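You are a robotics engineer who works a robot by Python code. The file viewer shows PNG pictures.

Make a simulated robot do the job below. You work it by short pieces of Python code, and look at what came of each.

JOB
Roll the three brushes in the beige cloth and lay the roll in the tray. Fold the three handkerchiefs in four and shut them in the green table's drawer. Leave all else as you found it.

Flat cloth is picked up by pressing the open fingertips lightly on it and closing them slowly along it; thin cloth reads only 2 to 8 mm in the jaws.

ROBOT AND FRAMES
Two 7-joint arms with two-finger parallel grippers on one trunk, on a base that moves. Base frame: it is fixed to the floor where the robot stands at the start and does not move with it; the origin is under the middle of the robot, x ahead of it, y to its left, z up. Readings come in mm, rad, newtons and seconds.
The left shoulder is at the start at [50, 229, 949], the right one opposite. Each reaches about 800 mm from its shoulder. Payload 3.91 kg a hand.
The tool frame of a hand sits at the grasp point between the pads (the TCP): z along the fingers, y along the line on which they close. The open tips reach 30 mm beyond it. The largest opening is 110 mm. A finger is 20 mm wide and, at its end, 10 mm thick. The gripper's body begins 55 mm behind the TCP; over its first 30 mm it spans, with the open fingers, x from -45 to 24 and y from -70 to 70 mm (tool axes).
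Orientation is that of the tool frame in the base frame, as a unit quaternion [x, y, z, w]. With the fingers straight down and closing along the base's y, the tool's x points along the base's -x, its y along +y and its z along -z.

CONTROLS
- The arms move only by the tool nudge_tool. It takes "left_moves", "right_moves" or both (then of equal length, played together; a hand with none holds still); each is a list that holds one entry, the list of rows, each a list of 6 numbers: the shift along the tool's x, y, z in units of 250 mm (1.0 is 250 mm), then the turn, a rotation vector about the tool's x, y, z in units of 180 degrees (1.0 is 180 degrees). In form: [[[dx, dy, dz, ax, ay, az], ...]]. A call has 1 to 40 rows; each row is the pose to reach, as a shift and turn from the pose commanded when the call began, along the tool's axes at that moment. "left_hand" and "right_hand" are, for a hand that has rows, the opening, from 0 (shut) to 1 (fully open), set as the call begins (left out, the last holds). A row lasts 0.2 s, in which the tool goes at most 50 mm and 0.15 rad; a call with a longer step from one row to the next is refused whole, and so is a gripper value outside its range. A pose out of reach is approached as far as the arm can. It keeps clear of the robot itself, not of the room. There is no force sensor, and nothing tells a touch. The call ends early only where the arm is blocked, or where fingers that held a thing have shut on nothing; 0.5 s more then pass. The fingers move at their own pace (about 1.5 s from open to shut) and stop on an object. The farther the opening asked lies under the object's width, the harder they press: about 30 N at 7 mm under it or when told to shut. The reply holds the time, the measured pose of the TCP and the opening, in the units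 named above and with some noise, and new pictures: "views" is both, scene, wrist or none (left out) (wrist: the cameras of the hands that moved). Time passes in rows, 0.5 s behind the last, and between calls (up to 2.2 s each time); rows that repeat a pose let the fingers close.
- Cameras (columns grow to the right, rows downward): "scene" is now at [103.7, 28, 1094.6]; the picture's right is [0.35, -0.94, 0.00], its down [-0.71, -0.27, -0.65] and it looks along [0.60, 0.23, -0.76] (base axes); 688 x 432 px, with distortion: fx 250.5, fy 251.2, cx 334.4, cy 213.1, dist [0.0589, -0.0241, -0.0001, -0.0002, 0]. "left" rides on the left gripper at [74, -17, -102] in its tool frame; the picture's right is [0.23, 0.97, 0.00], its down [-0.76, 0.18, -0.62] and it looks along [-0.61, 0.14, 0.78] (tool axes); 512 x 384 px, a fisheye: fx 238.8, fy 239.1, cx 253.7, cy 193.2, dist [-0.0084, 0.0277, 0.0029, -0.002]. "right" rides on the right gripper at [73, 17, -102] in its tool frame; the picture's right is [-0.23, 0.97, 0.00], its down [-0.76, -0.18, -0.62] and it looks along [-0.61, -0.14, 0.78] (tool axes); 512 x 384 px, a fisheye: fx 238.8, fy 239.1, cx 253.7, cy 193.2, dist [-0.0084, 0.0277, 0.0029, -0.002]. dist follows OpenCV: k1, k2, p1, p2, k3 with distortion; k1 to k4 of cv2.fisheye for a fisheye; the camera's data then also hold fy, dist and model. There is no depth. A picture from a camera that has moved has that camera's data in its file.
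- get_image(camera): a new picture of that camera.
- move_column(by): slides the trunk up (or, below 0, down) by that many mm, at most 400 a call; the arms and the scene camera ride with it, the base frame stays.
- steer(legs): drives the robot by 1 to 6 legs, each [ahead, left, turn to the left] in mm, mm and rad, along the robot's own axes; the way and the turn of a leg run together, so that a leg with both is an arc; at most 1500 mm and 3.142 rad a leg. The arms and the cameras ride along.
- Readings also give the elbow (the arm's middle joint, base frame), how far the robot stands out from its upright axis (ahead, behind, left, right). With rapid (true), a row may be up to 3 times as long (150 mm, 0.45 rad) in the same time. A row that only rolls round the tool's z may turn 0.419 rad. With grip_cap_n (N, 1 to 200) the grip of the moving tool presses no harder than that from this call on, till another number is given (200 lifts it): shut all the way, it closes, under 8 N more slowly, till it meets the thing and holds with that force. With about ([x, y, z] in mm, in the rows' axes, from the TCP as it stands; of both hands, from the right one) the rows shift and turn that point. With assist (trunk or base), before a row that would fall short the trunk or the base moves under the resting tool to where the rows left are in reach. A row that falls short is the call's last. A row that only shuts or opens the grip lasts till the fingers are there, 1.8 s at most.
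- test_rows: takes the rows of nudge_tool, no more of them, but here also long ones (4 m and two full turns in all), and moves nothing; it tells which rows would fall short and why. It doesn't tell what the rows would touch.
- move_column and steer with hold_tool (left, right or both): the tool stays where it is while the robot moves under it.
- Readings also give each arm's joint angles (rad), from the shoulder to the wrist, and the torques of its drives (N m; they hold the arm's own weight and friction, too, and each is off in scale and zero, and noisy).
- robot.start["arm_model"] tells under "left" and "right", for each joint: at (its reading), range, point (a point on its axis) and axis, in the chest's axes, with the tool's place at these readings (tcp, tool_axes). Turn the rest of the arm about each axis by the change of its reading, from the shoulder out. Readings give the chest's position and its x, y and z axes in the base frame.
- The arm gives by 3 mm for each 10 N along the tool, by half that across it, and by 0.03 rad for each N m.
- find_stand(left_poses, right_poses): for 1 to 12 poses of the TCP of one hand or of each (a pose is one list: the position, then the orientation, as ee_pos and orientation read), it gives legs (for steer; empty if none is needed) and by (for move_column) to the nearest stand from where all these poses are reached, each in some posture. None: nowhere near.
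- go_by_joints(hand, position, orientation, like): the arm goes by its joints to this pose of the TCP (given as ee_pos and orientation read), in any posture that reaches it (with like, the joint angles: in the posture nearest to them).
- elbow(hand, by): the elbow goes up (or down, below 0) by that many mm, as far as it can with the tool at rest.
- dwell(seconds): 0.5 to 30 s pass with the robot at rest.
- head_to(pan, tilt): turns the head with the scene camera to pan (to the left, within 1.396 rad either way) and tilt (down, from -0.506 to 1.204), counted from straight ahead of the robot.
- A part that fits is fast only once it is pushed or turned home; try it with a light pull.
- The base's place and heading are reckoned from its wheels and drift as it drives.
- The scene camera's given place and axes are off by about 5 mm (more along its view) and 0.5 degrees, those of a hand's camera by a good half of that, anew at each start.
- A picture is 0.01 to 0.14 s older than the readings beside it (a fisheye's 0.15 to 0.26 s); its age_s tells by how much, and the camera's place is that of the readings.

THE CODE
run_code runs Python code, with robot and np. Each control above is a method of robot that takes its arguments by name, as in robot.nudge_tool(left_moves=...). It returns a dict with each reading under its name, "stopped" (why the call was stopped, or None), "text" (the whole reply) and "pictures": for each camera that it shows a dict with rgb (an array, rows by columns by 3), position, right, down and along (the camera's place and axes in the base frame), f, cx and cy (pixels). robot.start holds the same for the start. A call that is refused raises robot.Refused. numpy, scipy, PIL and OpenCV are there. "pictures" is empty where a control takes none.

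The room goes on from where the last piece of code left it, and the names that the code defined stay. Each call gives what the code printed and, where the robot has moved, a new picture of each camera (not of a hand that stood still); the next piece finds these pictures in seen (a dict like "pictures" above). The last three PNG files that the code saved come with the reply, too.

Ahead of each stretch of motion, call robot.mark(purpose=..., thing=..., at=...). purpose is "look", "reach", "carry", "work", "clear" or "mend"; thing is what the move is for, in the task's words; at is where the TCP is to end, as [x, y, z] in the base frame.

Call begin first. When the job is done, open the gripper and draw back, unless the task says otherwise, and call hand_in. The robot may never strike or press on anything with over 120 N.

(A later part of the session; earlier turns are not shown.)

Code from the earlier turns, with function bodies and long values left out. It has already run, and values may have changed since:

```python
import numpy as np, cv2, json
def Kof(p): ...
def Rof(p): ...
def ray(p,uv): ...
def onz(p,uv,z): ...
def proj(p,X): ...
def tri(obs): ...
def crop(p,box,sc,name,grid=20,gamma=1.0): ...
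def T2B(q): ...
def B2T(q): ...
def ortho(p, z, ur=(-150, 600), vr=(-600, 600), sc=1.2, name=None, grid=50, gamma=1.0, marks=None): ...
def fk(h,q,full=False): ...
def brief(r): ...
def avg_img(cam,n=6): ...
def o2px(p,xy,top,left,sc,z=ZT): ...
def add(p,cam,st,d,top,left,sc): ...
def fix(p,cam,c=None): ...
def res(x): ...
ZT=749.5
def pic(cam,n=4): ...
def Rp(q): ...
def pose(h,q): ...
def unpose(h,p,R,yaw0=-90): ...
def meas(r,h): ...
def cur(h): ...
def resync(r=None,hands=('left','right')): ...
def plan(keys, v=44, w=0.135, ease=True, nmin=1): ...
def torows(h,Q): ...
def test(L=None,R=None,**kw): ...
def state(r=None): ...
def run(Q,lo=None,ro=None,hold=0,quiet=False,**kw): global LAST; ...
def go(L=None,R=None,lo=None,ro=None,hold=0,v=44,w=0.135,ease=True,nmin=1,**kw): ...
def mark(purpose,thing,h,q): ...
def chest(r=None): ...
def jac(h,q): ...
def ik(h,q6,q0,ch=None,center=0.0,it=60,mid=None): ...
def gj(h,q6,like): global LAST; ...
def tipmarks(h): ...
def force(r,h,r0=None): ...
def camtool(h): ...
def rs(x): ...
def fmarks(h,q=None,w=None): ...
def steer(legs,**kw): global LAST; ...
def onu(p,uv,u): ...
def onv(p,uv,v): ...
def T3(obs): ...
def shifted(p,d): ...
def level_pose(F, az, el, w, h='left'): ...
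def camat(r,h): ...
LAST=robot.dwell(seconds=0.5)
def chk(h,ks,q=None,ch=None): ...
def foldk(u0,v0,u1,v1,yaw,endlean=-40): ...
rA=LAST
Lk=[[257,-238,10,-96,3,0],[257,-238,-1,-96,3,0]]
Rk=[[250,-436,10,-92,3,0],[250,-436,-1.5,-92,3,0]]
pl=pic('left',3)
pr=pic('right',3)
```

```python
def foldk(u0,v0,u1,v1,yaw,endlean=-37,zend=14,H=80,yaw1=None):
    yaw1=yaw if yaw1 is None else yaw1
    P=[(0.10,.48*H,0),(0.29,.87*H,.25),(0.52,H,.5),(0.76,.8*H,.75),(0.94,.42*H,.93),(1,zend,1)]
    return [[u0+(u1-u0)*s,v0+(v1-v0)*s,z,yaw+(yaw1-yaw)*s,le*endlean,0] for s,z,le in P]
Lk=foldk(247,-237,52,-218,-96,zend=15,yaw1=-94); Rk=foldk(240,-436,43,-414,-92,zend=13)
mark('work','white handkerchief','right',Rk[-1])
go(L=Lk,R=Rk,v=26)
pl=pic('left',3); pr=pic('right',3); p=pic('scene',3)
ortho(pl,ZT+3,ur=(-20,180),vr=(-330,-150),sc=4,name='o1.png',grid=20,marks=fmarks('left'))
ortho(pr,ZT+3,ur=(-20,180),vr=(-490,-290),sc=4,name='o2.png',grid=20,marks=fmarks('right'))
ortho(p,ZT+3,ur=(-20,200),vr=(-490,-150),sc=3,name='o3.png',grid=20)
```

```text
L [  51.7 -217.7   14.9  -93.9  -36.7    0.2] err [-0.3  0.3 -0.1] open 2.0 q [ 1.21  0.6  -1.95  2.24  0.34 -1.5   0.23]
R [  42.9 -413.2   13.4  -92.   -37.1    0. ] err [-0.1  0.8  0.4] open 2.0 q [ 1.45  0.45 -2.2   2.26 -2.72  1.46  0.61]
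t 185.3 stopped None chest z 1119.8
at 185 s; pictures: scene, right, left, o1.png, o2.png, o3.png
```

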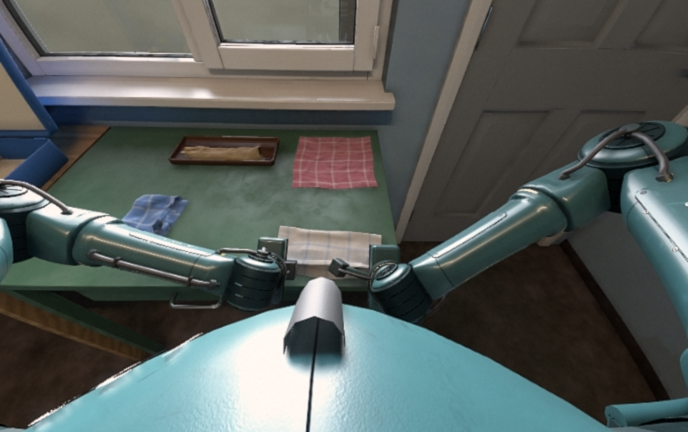

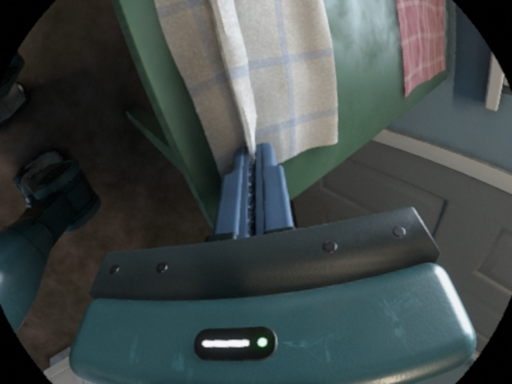

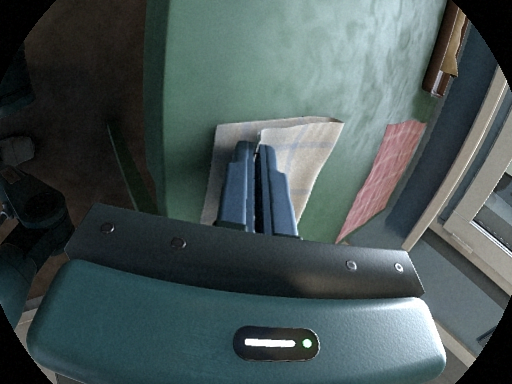

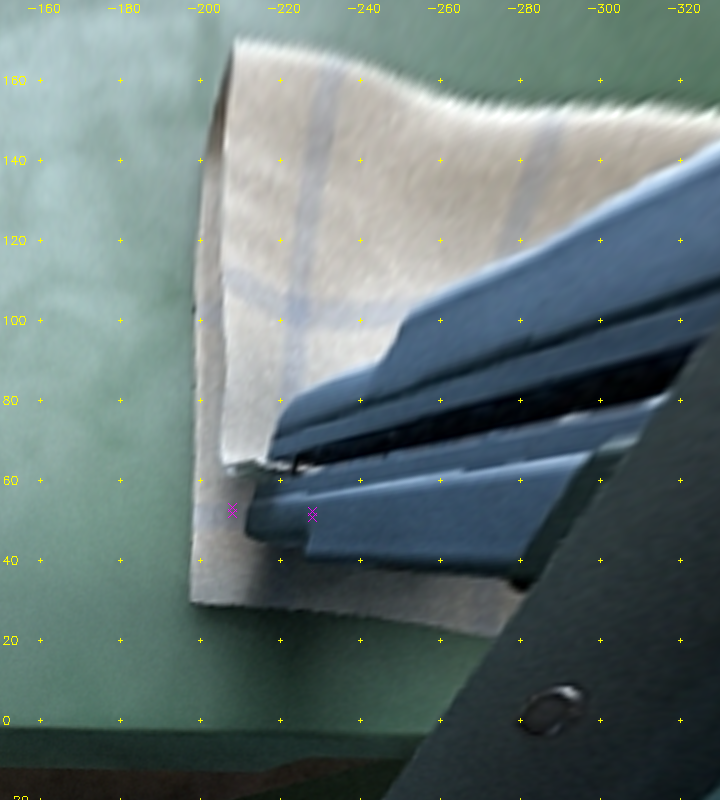

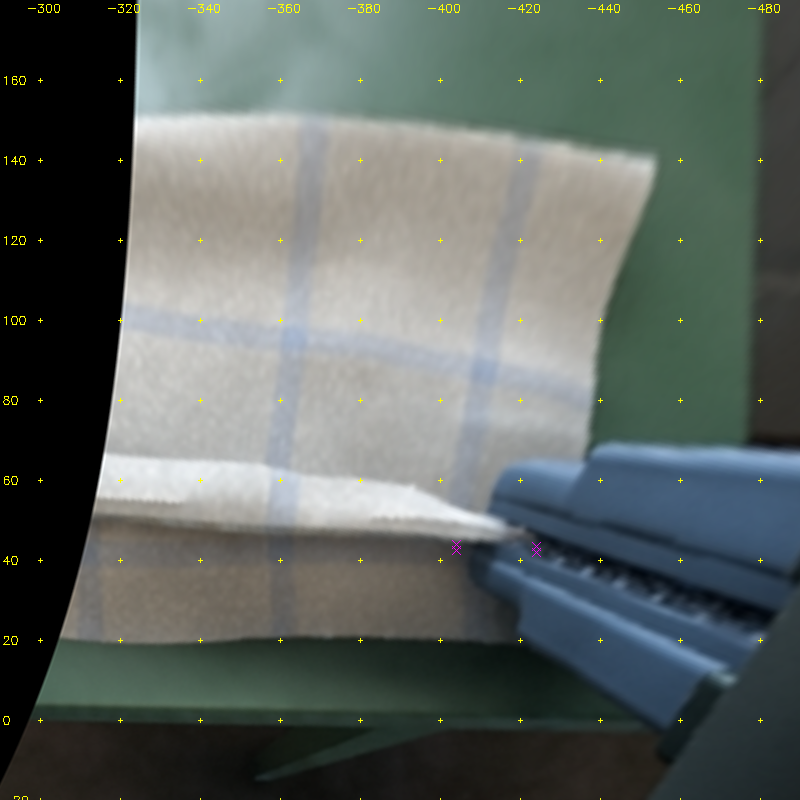

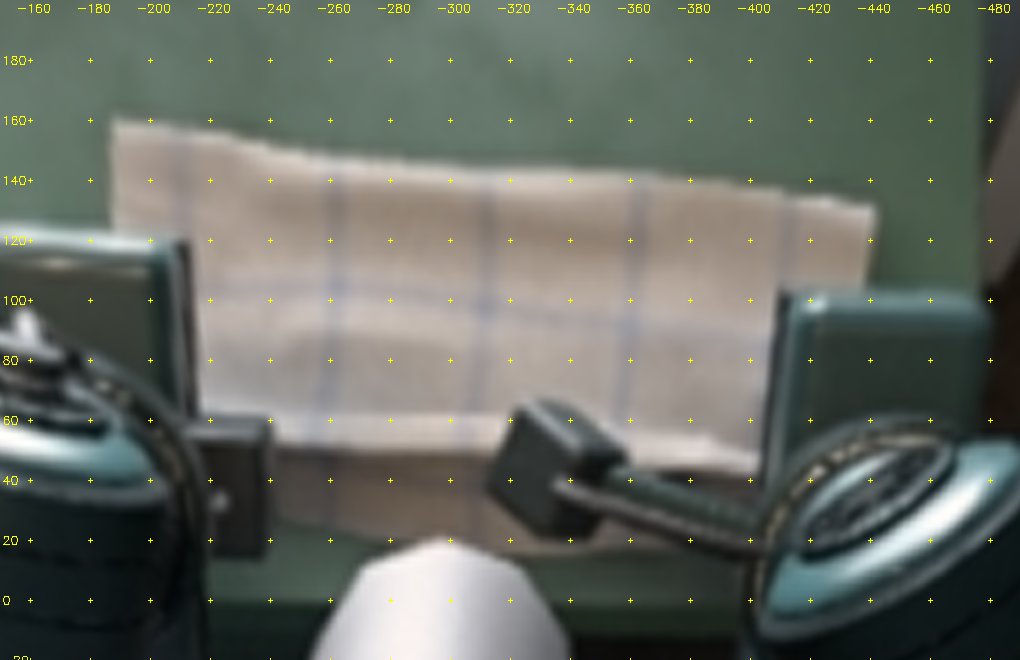

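```python
Lk=[[30,-217,17,-94,-30,0],[4,-216,18,-94,-22,0],[-4,-216,60,-94,-12,0]]
Rk=[[21,-413,15,-92,-30,0],[-5,-412,16,-92,-22,0],[-12,-414,60,-92,-12,0]]
test(L=Lk,R=Rk)
mark('clear','white handkerchief','right',Rk[-1])
go(L=[[52,-218,16,-94,-37,0]],R=[[43,-414,14,-92,-37,0]],lo=16,ro=16,ease=False,hold=1,quiet=True)
go(L=Lk,R=Rk,v=24)
pl=pic('left',3); pr=pic('right',3); p=pic('scene',3)
ortho(pl,ZT+3,ur=(-20,180),vr=(-330,-150),sc=4,name='o1.png',grid=20,marks=fmarks('left'))
ortho(pr,ZT+3,ur=(-20,180),vr=(-490,-290),sc=4,name='o2.png',grid=20,marks=fmarks('right'))
ortho(p,ZT+3,ur=(-20,200),vr=(-490,-150),sc=3,name='o3.png',grid=20)
```

```text
5 rows: every row is in reach
L [  -4.2 -216.7   59.7  -94.1  -12.1   -0. ] err [-0.2 -0.7 -0.3] open 16.2 q [ 1.34  0.64 -1.73  2.31  1.02 -1.5   0.07]
R [ -12.3 -413.3   59.7  -91.9  -12.1   -0.1] err [-0.3  0.7 -0.3] open 16.2 q [ 1.62  0.55 -2.    2.33 -2.04  1.31  0.34]
t 188.5 stopped None chest z 1119.2
at 189 s; pictures: scene, right, left, o1.png, o2.png, o3.png
```

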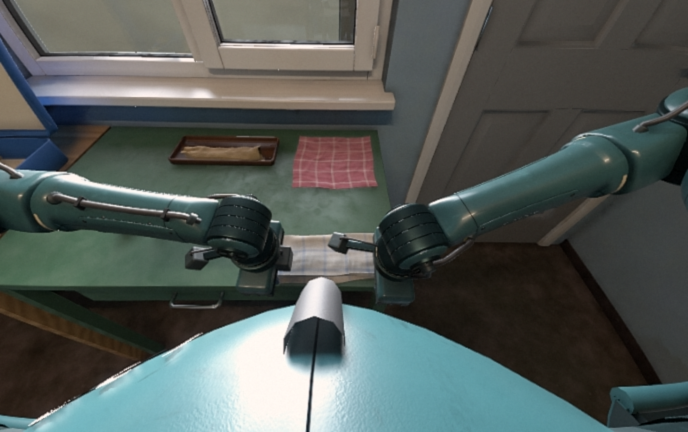

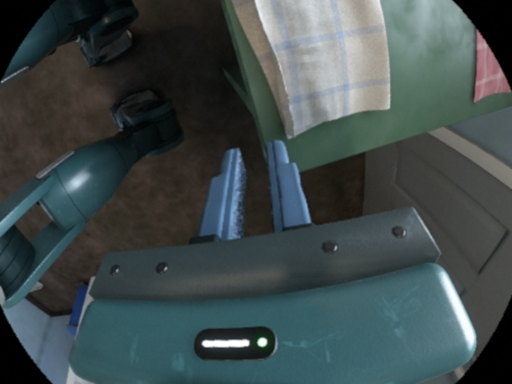

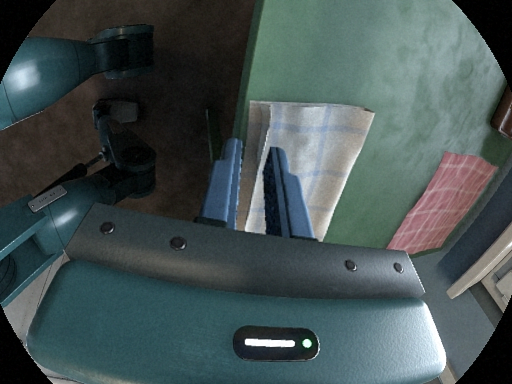

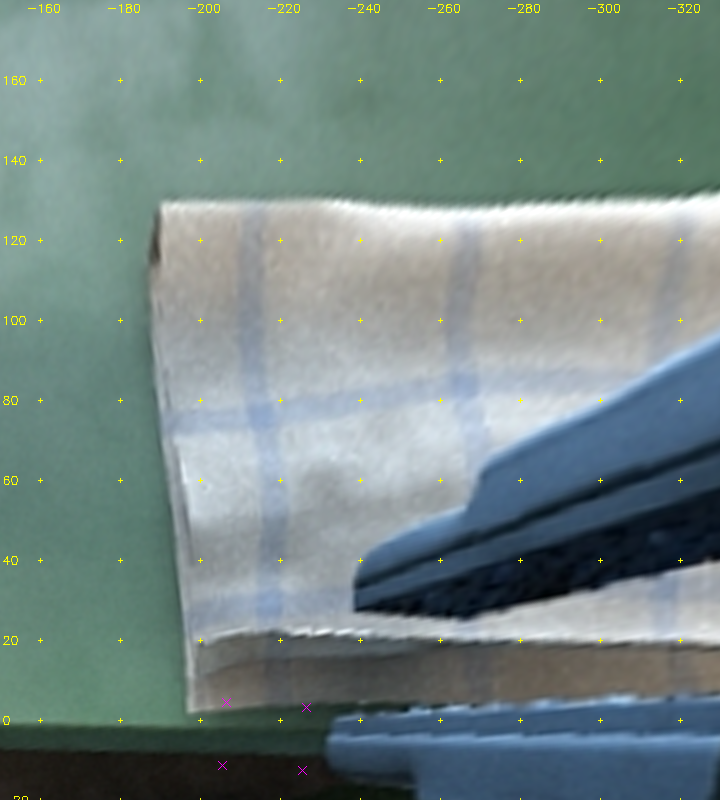

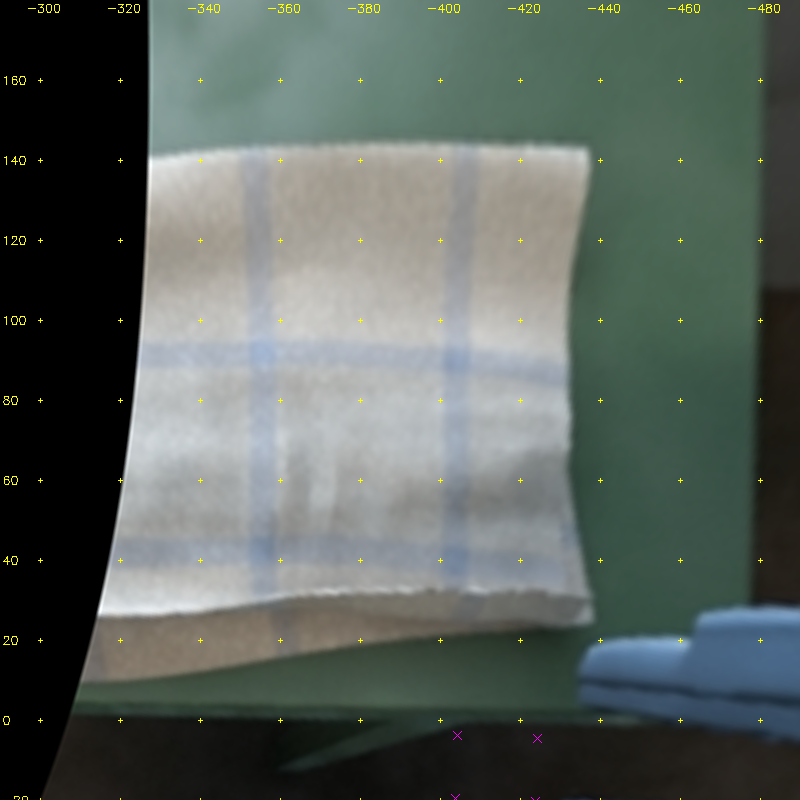

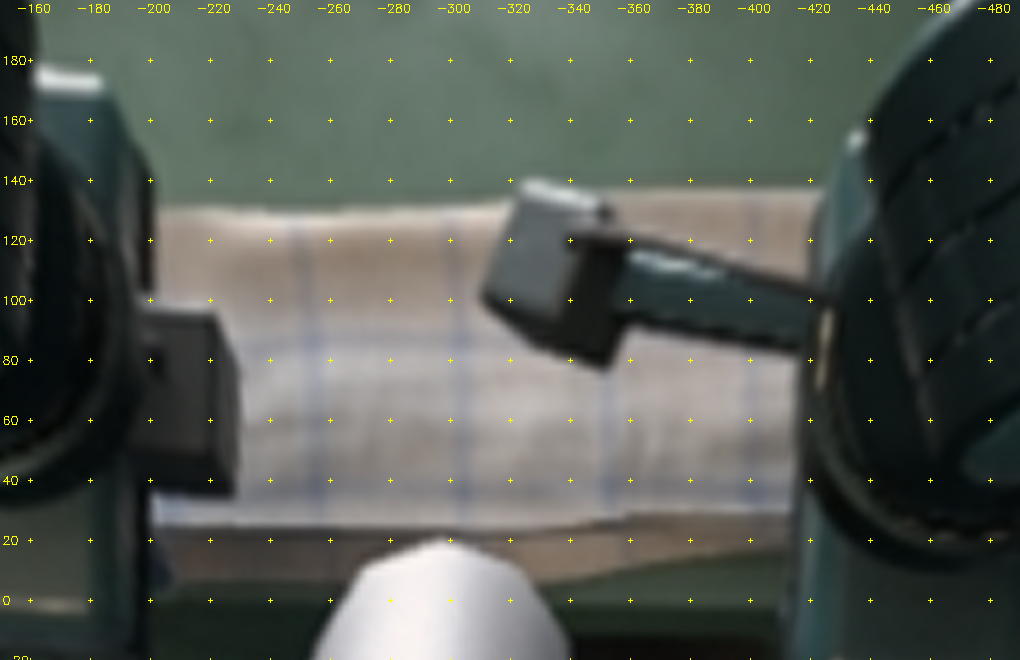

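```python
Lk=[[30,-130,100,-92,-6,0],[110,-10,150,-90,0,0]]
Rk=[[45,-340,70,-135,-5,0],[68,-203,28,-177,0,3]]
test(L=Lk,R=Rk)
chk('right',Rk+[[68,-203,0,-177,0,3],[75,-310,76,-178,0,-20],[82,-408,17,-180,0,-40]]);
chk('left',Lk);
```

```text
13 rows: every row is in reach
r [45, -340, 70, -135, -5, 0] [ 1.53  0.35 -1.79  1.93 -1.78  1.37  0.84] 0.0 0.0 [  16. -634. 1104.] margin 0.58
r [68, -203, 28, -177, 0, 3] [ 1.38 -0.15 -1.75  1.27 -1.71  1.43  1.41] 0.0 0.0 [  15. -481. 1059.] margin 0.25
r [68, -203, 0, -177, 0, 3] [ 1.34 -0.16 -1.78  1.23 -1.74  1.39  1.39] 0.0 0.0 [  11. -477. 1045.] margin 0.24
r [75, -310, 76, -178, 0, -20] [ 1.38  0.49 -1.62  1.84 -1.7   1.14  1.32] 0.0 0.0 [  -4. -674. 1063.] margin 0.67
r [82, -408, 17, -180, 0, -40] [ 1.08  0.89 -1.54  1.81 -1.42  0.78  0.68] 0.0 0.0 [ -96. -776. 1021.] margin 0.7
l [30, -130, 100, -92, -6, 0] [ 1.46  0.96 -1.64  2.25  1.31 -1.46 -0.29] 0.0 0.0 [ -91.  153. 1096.] margin 0.26
l [110, -10, 150, -90, 0, 0] [ 1.57  1.1  -1.58  1.84  1.57 -1.57 -0.83] 0.0 0.0 [-125.  177. 1119.] margin 0.44
at 189 s; pictures: scene
```

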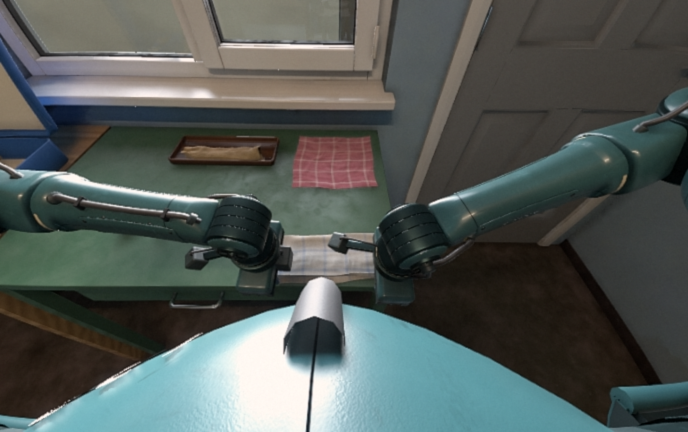

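```python
Lk=[[50,-110,100,-92,-6,0],[150,-15,130,-90,0,0]]
Rk=[[45,-340,70,-135,-5,0],[66,-205,28,-177,0,3]]
mark('reach','white handkerchief','right',Rk[-1])
go(L=Lk,R=Rk,ro=36,lo=36)
rA=LAST
pr=pic('right',3); p=pic('scene',3)
ortho(pr,ZT+2,ur=(-20,170),vr=(-470,-150),sc=3.5,name='o2.png',grid=20,marks=fmarks('right'))
ortho(p,ZT+2,ur=(-20,170),vr=(-470,-150),sc=3.5,name='o1.png',grid=20,marks=fmarks('right'))
```

```text
L [149.7 -15.3 129.8 -89.8  -0.    0.4] err [-0.3 -0.3 -0.2] open 36.0 q [ 1.51  0.98 -1.56  1.66  1.54 -1.53 -0.89]
R [  66.2 -203.7   27.9 -176.8    0.3    3.1] err [ 0.2  1.3 -0.1] open 36.0 q [ 1.39 -0.15 -1.75  1.28 -1.7   1.43  1.41]
t 191.6 stopped None chest z 1119.6
at 192 s; pictures: scene, right, left, o2.png, o1.png
```

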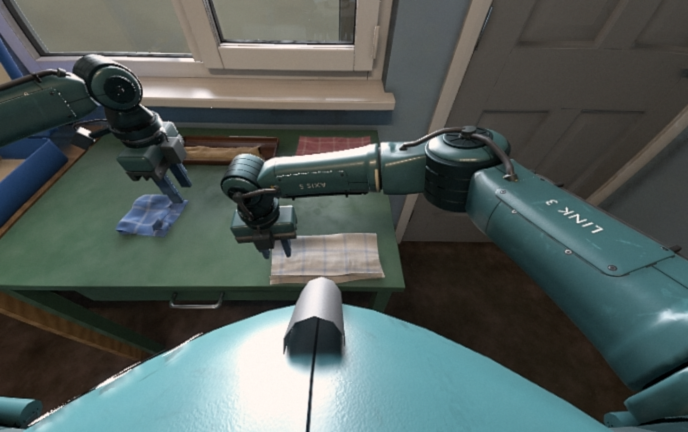

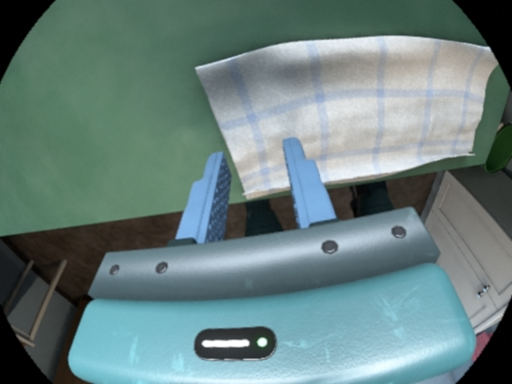

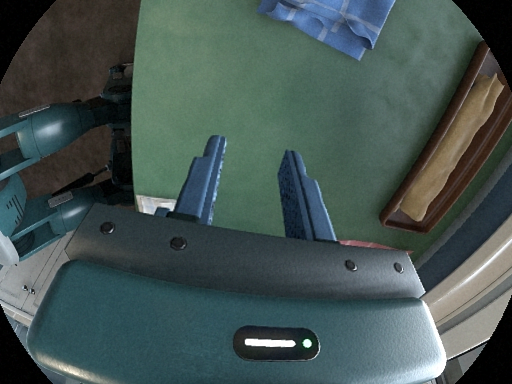

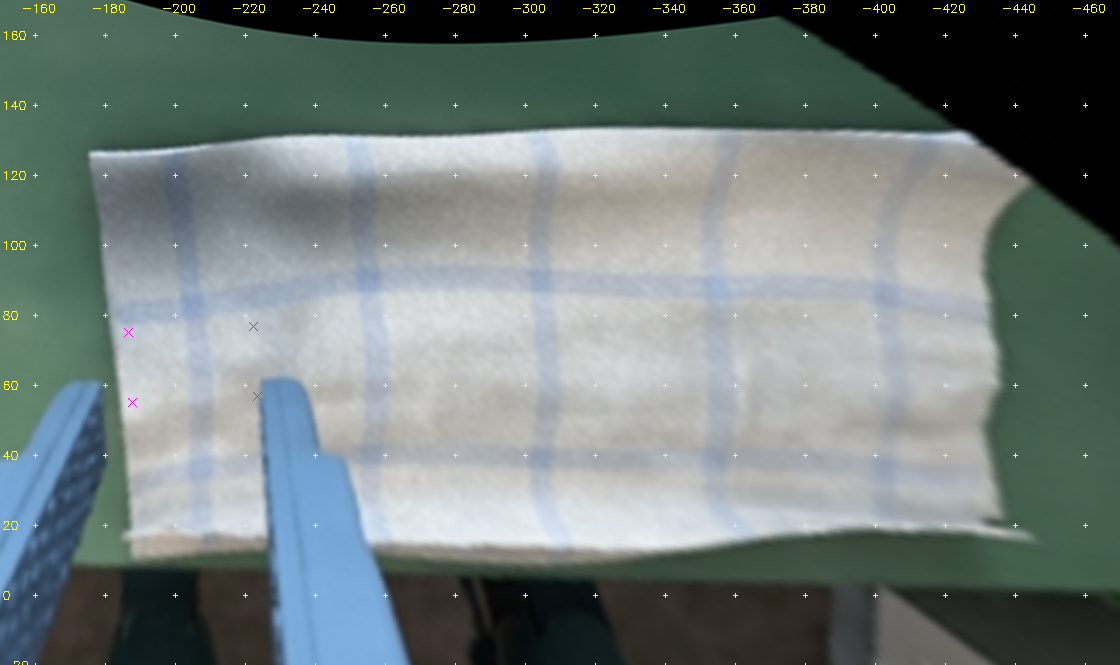

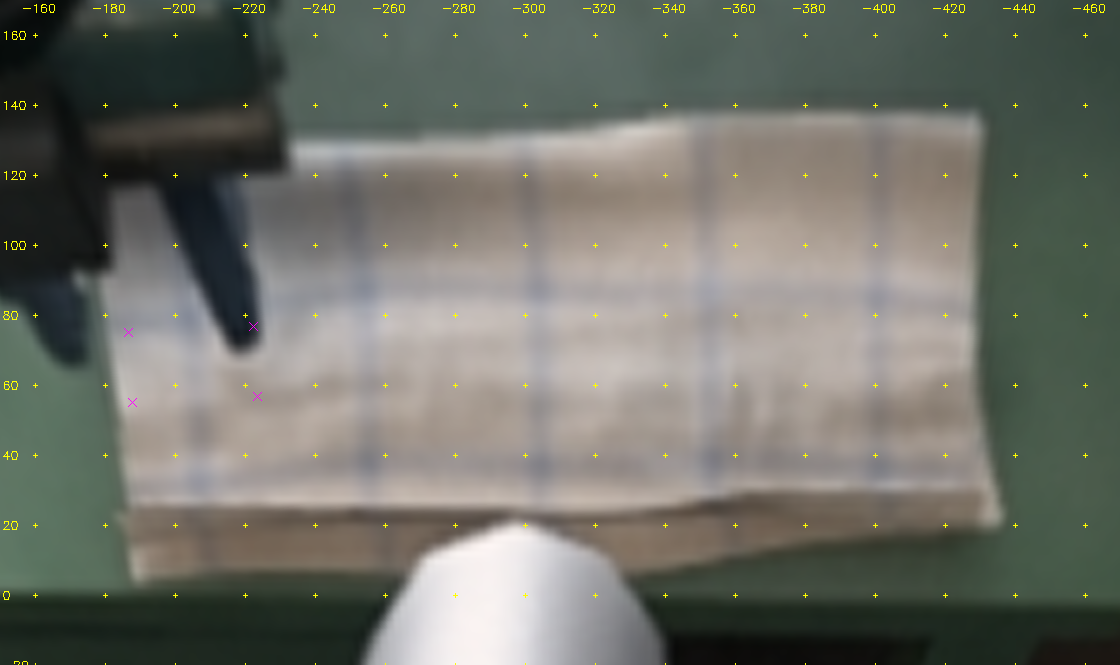

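```python
Rk=[[66,-197,10,-175,0,3],[66,-197,-1,-175,0,3]]
mark('reach','white handkerchief','right',Rk[-1])
go(R=Rk,v=14,quiet=True)
e=np.round(unpose('right',*meas(LAST,'right'),-180)-cur('right'),1)[:3]; print(e,force(LAST,'right',rA).round(1))
if e[2]>1.8:
    mark('work','white handkerchief','right',[67,-207,-1,-175,0,3])
    go(R=[[67,-207,-1,-175,0,3]],ro=0,nmin=3,ease=False,hold=3,grip_cap_n=20)
pr=pic('right',3)
crop(pr,(150,40,370,230),4,'c.png',0)
```

```text
[0.4 1.3 2. ] [-0.4 -2.9  8. ]
L [149.4 -15.3 129.7 -89.8  -0.    0.3] err [-0.6 -0.3 -0.3] open 36.0 q [ 1.51  0.98 -1.56  1.66  1.54 -1.53 -0.89]
R [  66.9 -205.5    1.  -174.8   -0.1    3. ] err [-0.1  1.5  2. ] open 3.3 q [ 1.34 -0.15 -1.79  1.25 -1.74  1.38  1.36]
t 194.2 stopped None chest z 1119.8
at 194 s; pictures: scene, right, c.png
```

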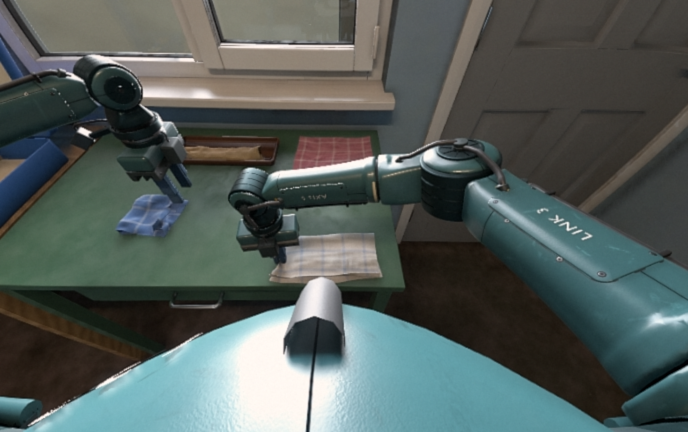

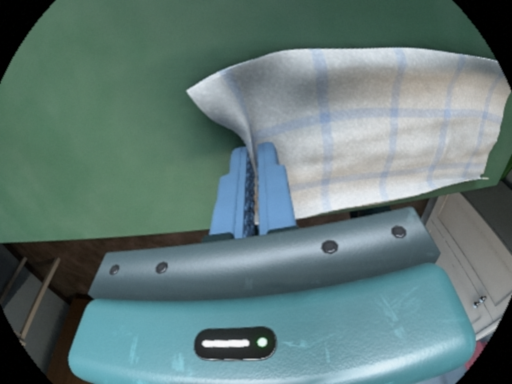

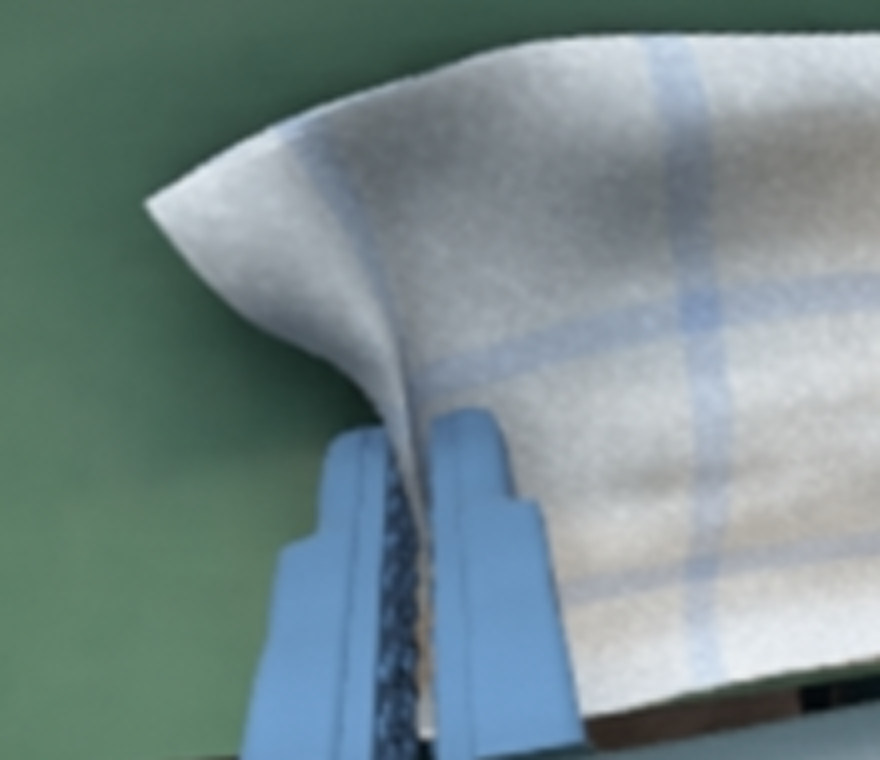

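```python
def foldv(u0,v0,u1,v1,yaw,yaw1,endside=-40,zend=17,H=78):
    P=[(0.10,.48*H,0),(0.29,.87*H,.25),(0.52,H,.5),(0.76,.8*H,.75),(0.94,.42*H,.93),(1,zend,1)]
    return [[u0+(u1-u0)*s,v0+(v1-v0)*s,z,yaw+(yaw1-yaw)*s,0,le*endside] for s,z,le in P]
Rk=foldv(67,-207,78,-404,-175,-179,H=82)
mark('work','white handkerchief','right',Rk[-1])
go(R=Rk,v=26)
pr=pic('right',3); p=pic('scene',3)
ortho(pr,ZT+3,ur=(-20,170),vr=(-480,-260),sc=4,name='o2.png',grid=20,marks=fmarks('right'))
ortho(p,ZT+5,ur=(-20,170),vr=(-480,-260),sc=4,name='o1.png',grid=20)
```

```text
L [149.5 -15.2 129.6 -89.7   0.1   0.3] err [-0.5 -0.2 -0.4] open 36.0 q [ 1.51  0.98 -1.56  1.66  1.54 -1.53 -0.89]
R [  78.  -404.    16.6 -178.9    0.2  -40. ] err [ 0.  -0.  -0.4] open 3.6 q [ 1.06  0.89 -1.52  1.82 -1.44  0.78  0.69]
t 197.1 stopped None chest z 1120.3
at 197 s; pictures: scene, right, o2.png, o1.png
```

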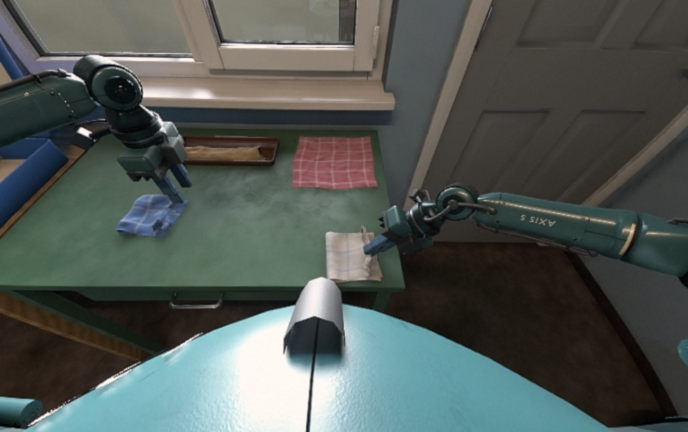

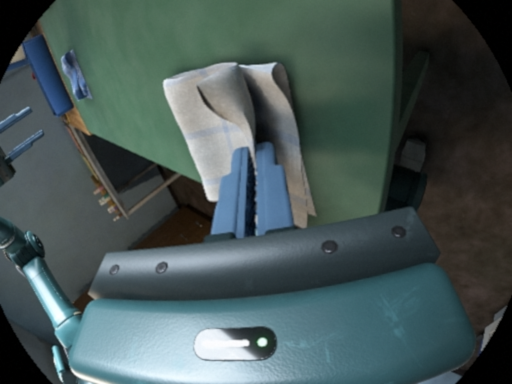

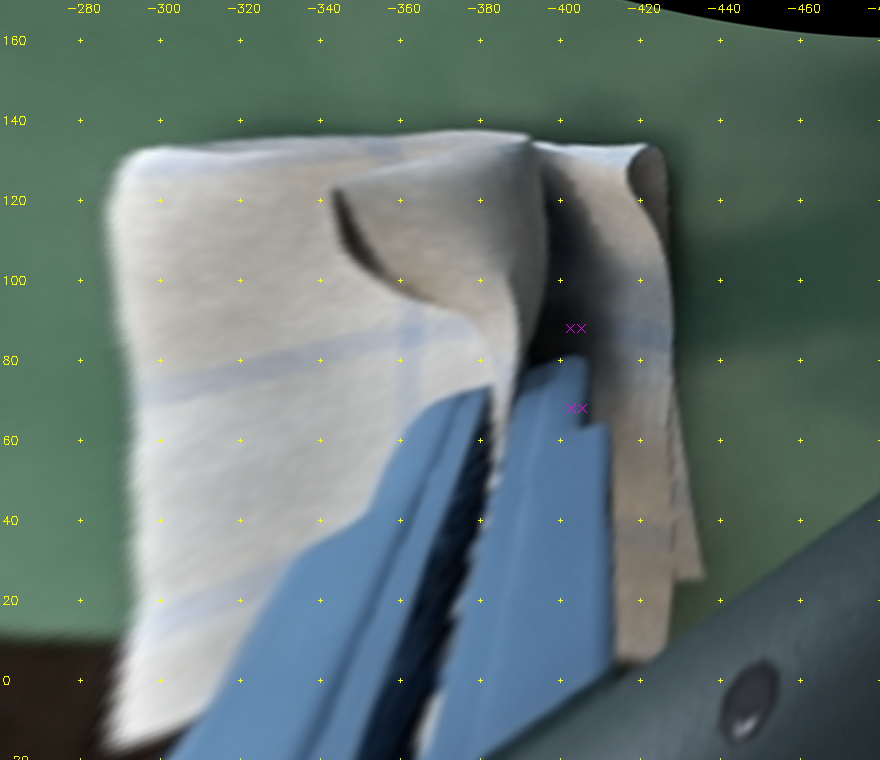

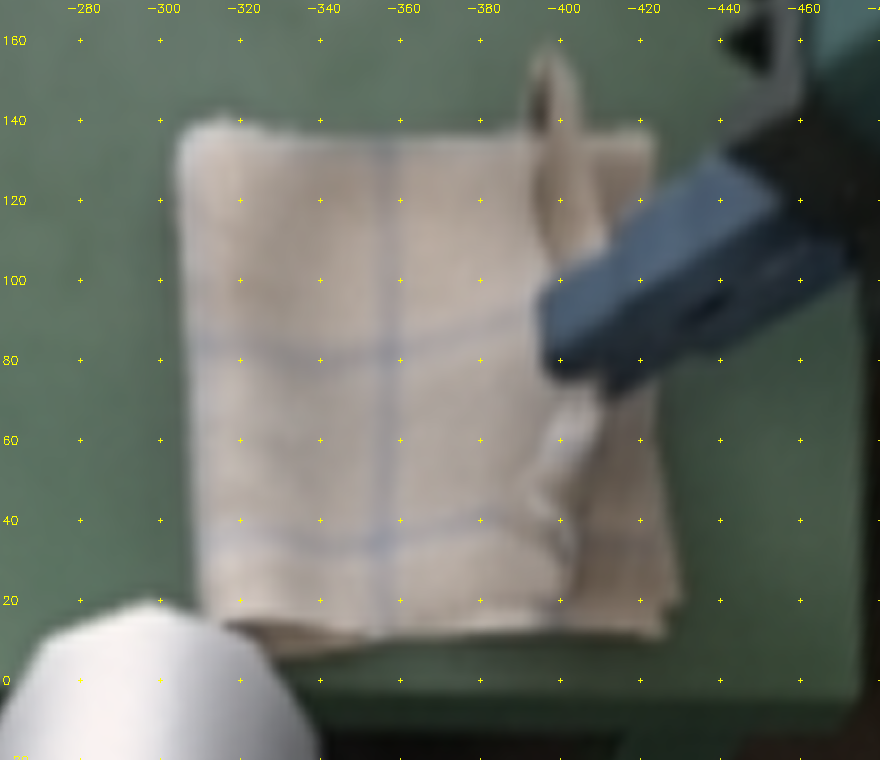

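```python
Rk=[[78,-412,20,-179,0,-40],[79,-450,21,-179,0,-38],[100,-480,62,-165,0,-22]]
mark('clear','white handkerchief','right',Rk[-1])
go(R=[[78,-405,19,-179,0,-40]],ro=17,ease=False,hold=1,quiet=True)
go(R=Rk,v=26)
pr=pic('right',3); p=pic('scene',3)
ortho(pr,ZT+3,ur=(-20,170),vr=(-480,-260),sc=4,name='o2.png',grid=20)
ortho(p,ZT+5,ur=(-20,170),vr=(-480,-260),sc=4,name='o1.png',grid=20)
```

```text
L [149.6 -15.2 129.5 -89.8  -0.    0.3] err [-0.4 -0.2 -0.5] open 36.0 q [ 1.54  0.98 -1.6   1.66  1.55 -1.52 -0.89]
R [ 100.5 -479.4   62.7 -164.9   -0.   -21.9] err [0.5 0.6 0.7] open 17.5 q [ 1.3   0.95 -1.55  1.86 -1.53  1.12  0.59]
t 199.5 stopped None chest z 1120.0
at 200 s; pictures: scene, right, o2.png, o1.png
```

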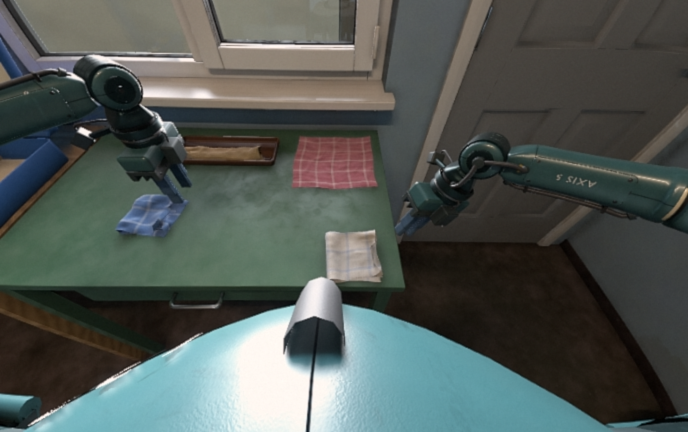

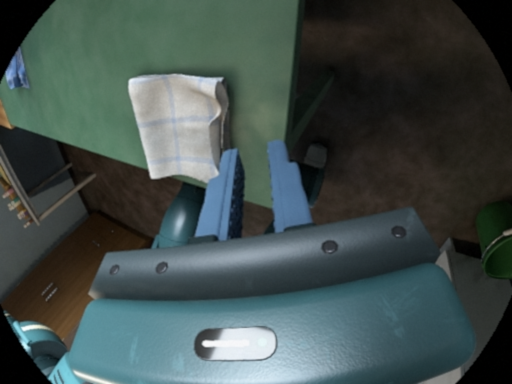

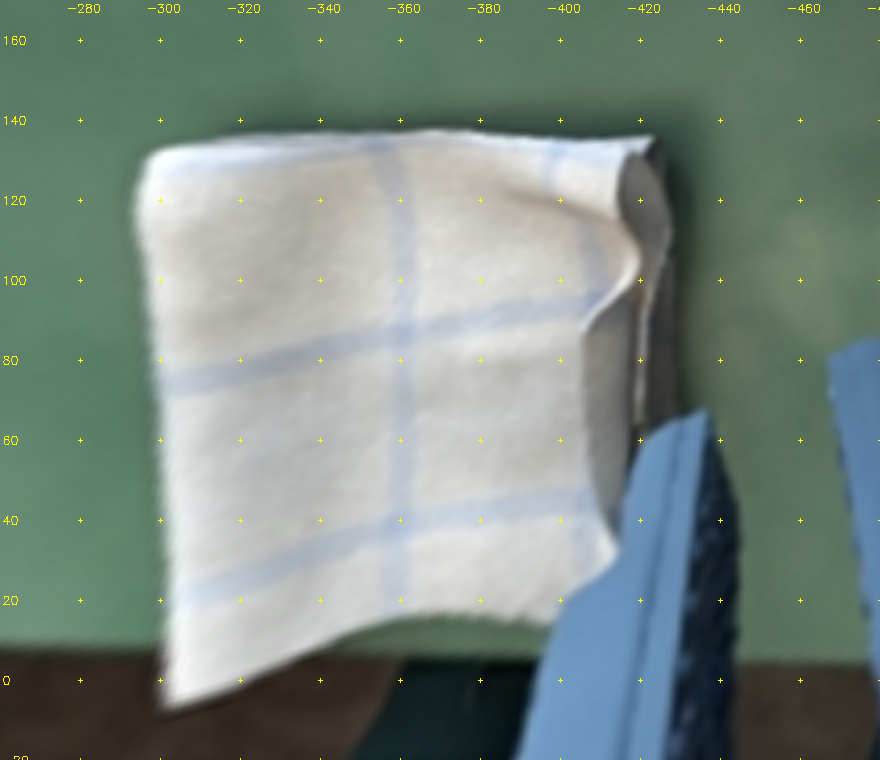

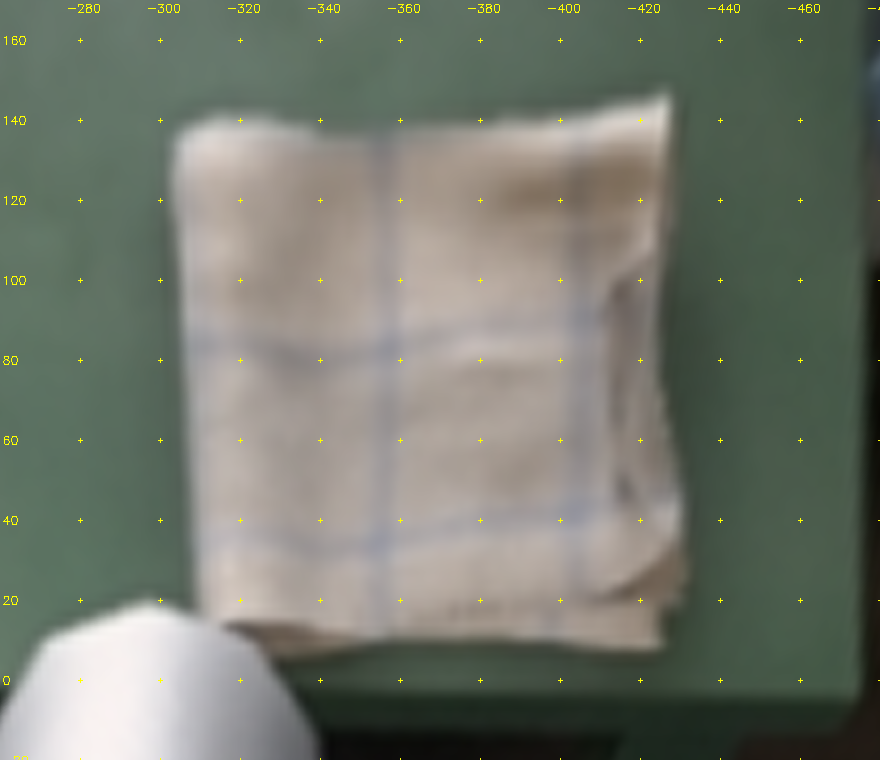

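```python
b=B2T(list(LAST['robot x, y, heading'][:2])+[0]); print(b)
mark('reach','red handkerchief','right',[320,-430,26,-90,-3,0])
r=steer([[float(-222-b[0]),0.0,0.0]])
p=pic('scene',4)
ortho(p,ZT,ur=(-30,600),vr=(-520,-100),sc=1.6,name='o1.png',grid=50)
Lk=[[300,-170,80,-90,-2,0],[314,-236,26,-90,-3,0]]
Rk=[[290,-445,55,-115,-2,-7],[320,-432,26,-90,-3,0]]
def redk(v,u0):
    return [[u0,v,-1,-90,-3,0],[u0-40,v,45,-90,-6,0],[190,v,85,-90,-8,0],[120,v,92,-90,-5,0],[180,v,85,-90,12,0],[240,v,45,-90,25,0],[266,v,14,-90,32,0]]
chk('left',Lk+redk(-236,324)); chk('right',Rk+redk(-432,330));
```

```text
[-334.472 -316.435    0.   ]
L [213.8 -14.6 129.5 -89.8  -0.    0.3] err [0. 0. 0.] open 36.0 q [ 1.54  0.98 -1.6   1.66  1.55 -1.52 -0.89]
R [ 164.  -478.8   62.5 -164.9    0.   -22.1] err [0. 0. 0.] open 17.5 q [ 1.3   0.95 -1.55  1.86 -1.53  1.12  0.59]
t 203.4 stopped stopped in leg 1: the robot was blocked (the scanner: something stands in the base's way); the commanded pose is now the measured one chest z 1119.9
[-269.128 -318.545 1119.9  ] [310.3, -274.2, 0.374] [540.0, 300.0, 540.0, 530.0]
l [300, -170, 80, -90, -2, 0] [ 1.46  0.44 -1.62  1.22  1.49 -1.42 -0.79] 0.0 0.0 [  67.   25. 1087.] margin 0.59
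l [314, -236, 26, -90, -3, 0] [ 1.37  0.21 -1.65  0.98  1.44 -1.32 -0.78] 0.0 0.0 [  81.  -43. 1058.] margin 0.61
l [324, -236, -1, -90, -3, 0] [ 1.33  0.15 -1.66  0.84  1.44 -1.28 -0.85] 0.0 0.0 [  80.  -62. 1043.] margin 0.55
l [284, -236, 45, -90, -6, 0] [ 1.41  0.33 -1.67  1.27  1.38 -1.32 -0.59] 0.0 0.0 [  75.   -7. 1070.] margin 0.69
l [190, -236, 85, -90, -8, 0] [ 1.48  0.51 -1.68  1.79  1.32 -1.4  -0.26] 0.0 0.0 [  59.   44. 1092.] margin 0.6
l [120, -236, 92, -90, -5, 0] [ 1.48  0.56 -1.68  2.02  1.35 -1.46 -0.09] 0.0 0.0 [  52.   59. 1094.] margin 0.49
l [180, -236, 85, -90, 12, 0] [ 1.45  0.41 -1.63  1.49  1.66 -1.56 -0.5 ] 0.0 0.0 [  69.   18. 1084.] margin 0.45
l [240, -236, 45, -90, 25, 0] [ 1.37  0.09 -1.64  0.71  1.76 -1.72 -0.95] 0.0 0.0 [  84.  -80. 1056.] margin 0.29
l [266, -236, 14, -90, 32, 0] [ 1.32 -0.07 -1.64  0.33  1.76 -1.8  -1.16] 31.2 0.027 [  78. -130. 1041.] margin 0.2
r [290, -445, 55, -115, -2, -7] [ 1.41  0.48 -1.61  1.27 -1.62  1.31 -0.35] 0.0 0.0 [  63. -671. 1072.] margin 0.7
r [320, -432, 26, -90, -3, 0] [ 1.39  0.29 -1.67  1.01 -1.67  1.31 -0.82] 0.0 0.0 [  80. -615. 1064.] margin 0.69
r [330, -432, -1, -90, -3, 0] [ 1.34  0.23 -1.68  0.88 -1.68  1.27 -0.89] 0.0 0.0 [  80. -597. 1049.] margin 0.63
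r [290, -432, 45, -90, -6, 0] [ 1.43  0.41 -1.69  1.3  -1.73  1.3  -0.64] 0.0 0.0 [  71. -652. 1077.] margin 0.7
r [190, -432, 85, -90, -8, 0] [ 1.51  0.61 -1.7   1.84 -1.8   1.38 -0.3 ] 0.0 0.0 [  47. -707. 1101.] margin 0.63
r [120, -432, 92, -90, -5, 0] [ 1.51  0.67 -1.71  2.08 -1.78  1.43 -0.14] 0.0 0.0 [  37. -723. 1103.] margin 0.44
r [180, -432, 85, -90, 12, 0] [ 1.48  0.51 -1.66  1.55 -1.46  1.54 -0.53] 0.0 0.0 [  61. -680. 1094.] margin 0.47
r [240, -432, 45, -90, 25, 0] [ 1.39  0.2  -1.68  0.81 -1.35  1.7  -0.96] 0.0 0.0 [  84. -587. 1063.] margin 0.3
r [266, -432, 14, -90, 32, 0] [ 1.32 -0.02 -1.67  0.33 -1.36  1.81 -1.21] 23.4 0.021 [  81. -521. 1042.] margin 0.2
at 203 s; pictures: scene, right, left, o1.png
```

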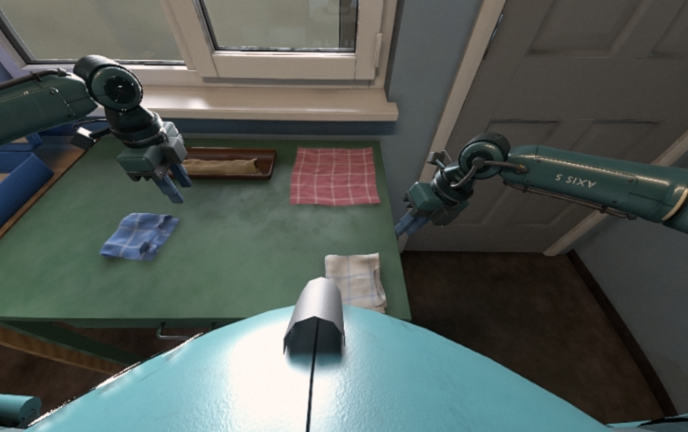

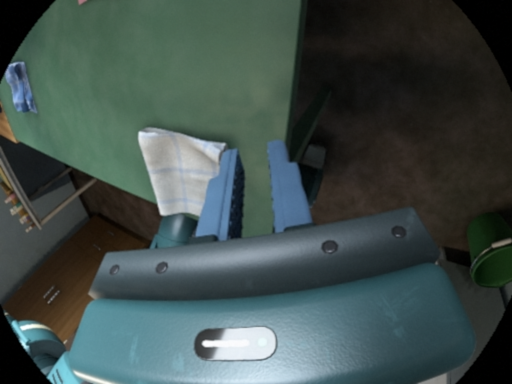

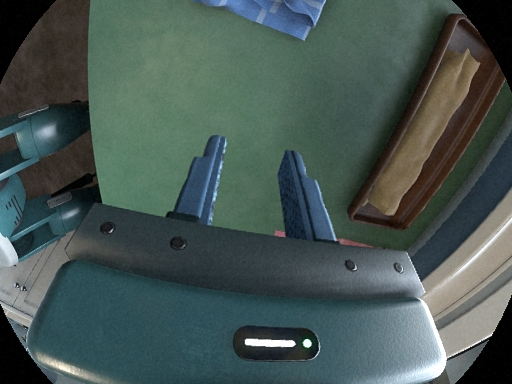

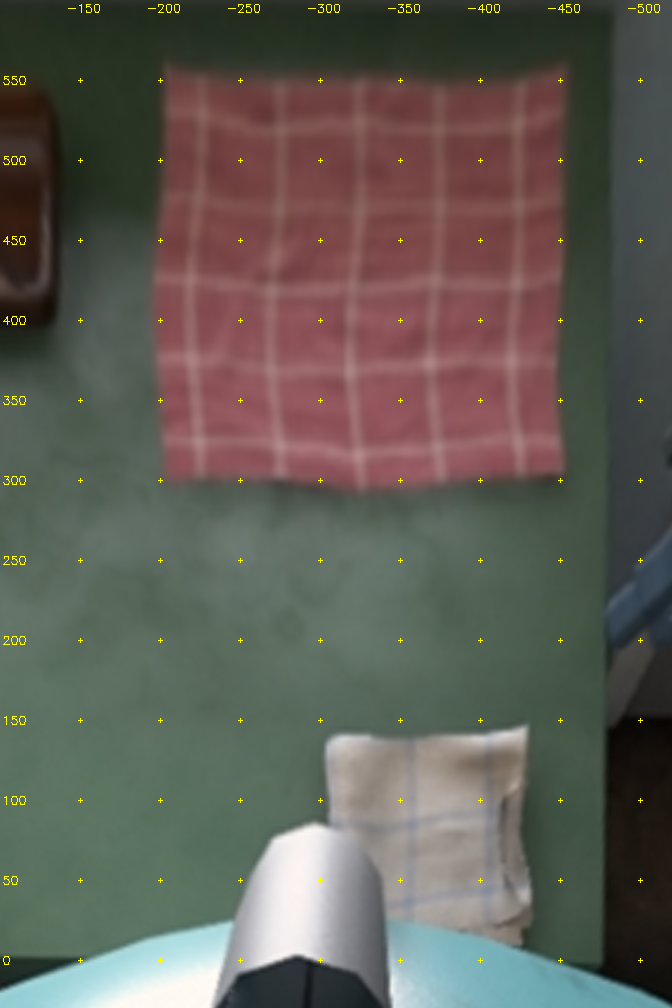

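```python
Lk=[[290,-170,80,-90,-2,0],[310,-238,26,-90,-3,0]]
Rk=[[280,-447,55,-115,-2,-7],[317,-434,26,-88,-3,0]]
mark('reach','red handkerchief','right',Rk[-1])
go(L=Lk,R=Rk,lo=36,ro=36)
rA=LAST
pl=pic('left',3); pr=pic('right',3)
ortho(pl,ZT+1,ur=(250,390),vr=(-330,-150),sc=5,name='o1.png',grid=20,marks=fmarks('left'))
ortho(pr,ZT+1,ur=(250,390),vr=(-490,-310),sc=5,name='o2.png',grid=20,marks=fmarks('right'))
```

```text
L [ 309.9 -238.5   25.6  -89.8   -2.8    0.3] err [-0.1 -0.5 -0.4] open 36.0 q [ 1.35  0.22 -1.62  1.    1.41 -1.34 -0.76]
R [ 317.2 -433.9   25.5  -88.    -3.2    0.1] err [ 0.2  0.1 -0.5] open 35.6 q [ 1.39  0.3  -1.66  1.04 -1.69  1.31 -0.84]
t 206.3 stopped None chest z 1120.3
at 206 s; pictures: scene, right, left, o1.png, o2.png
```

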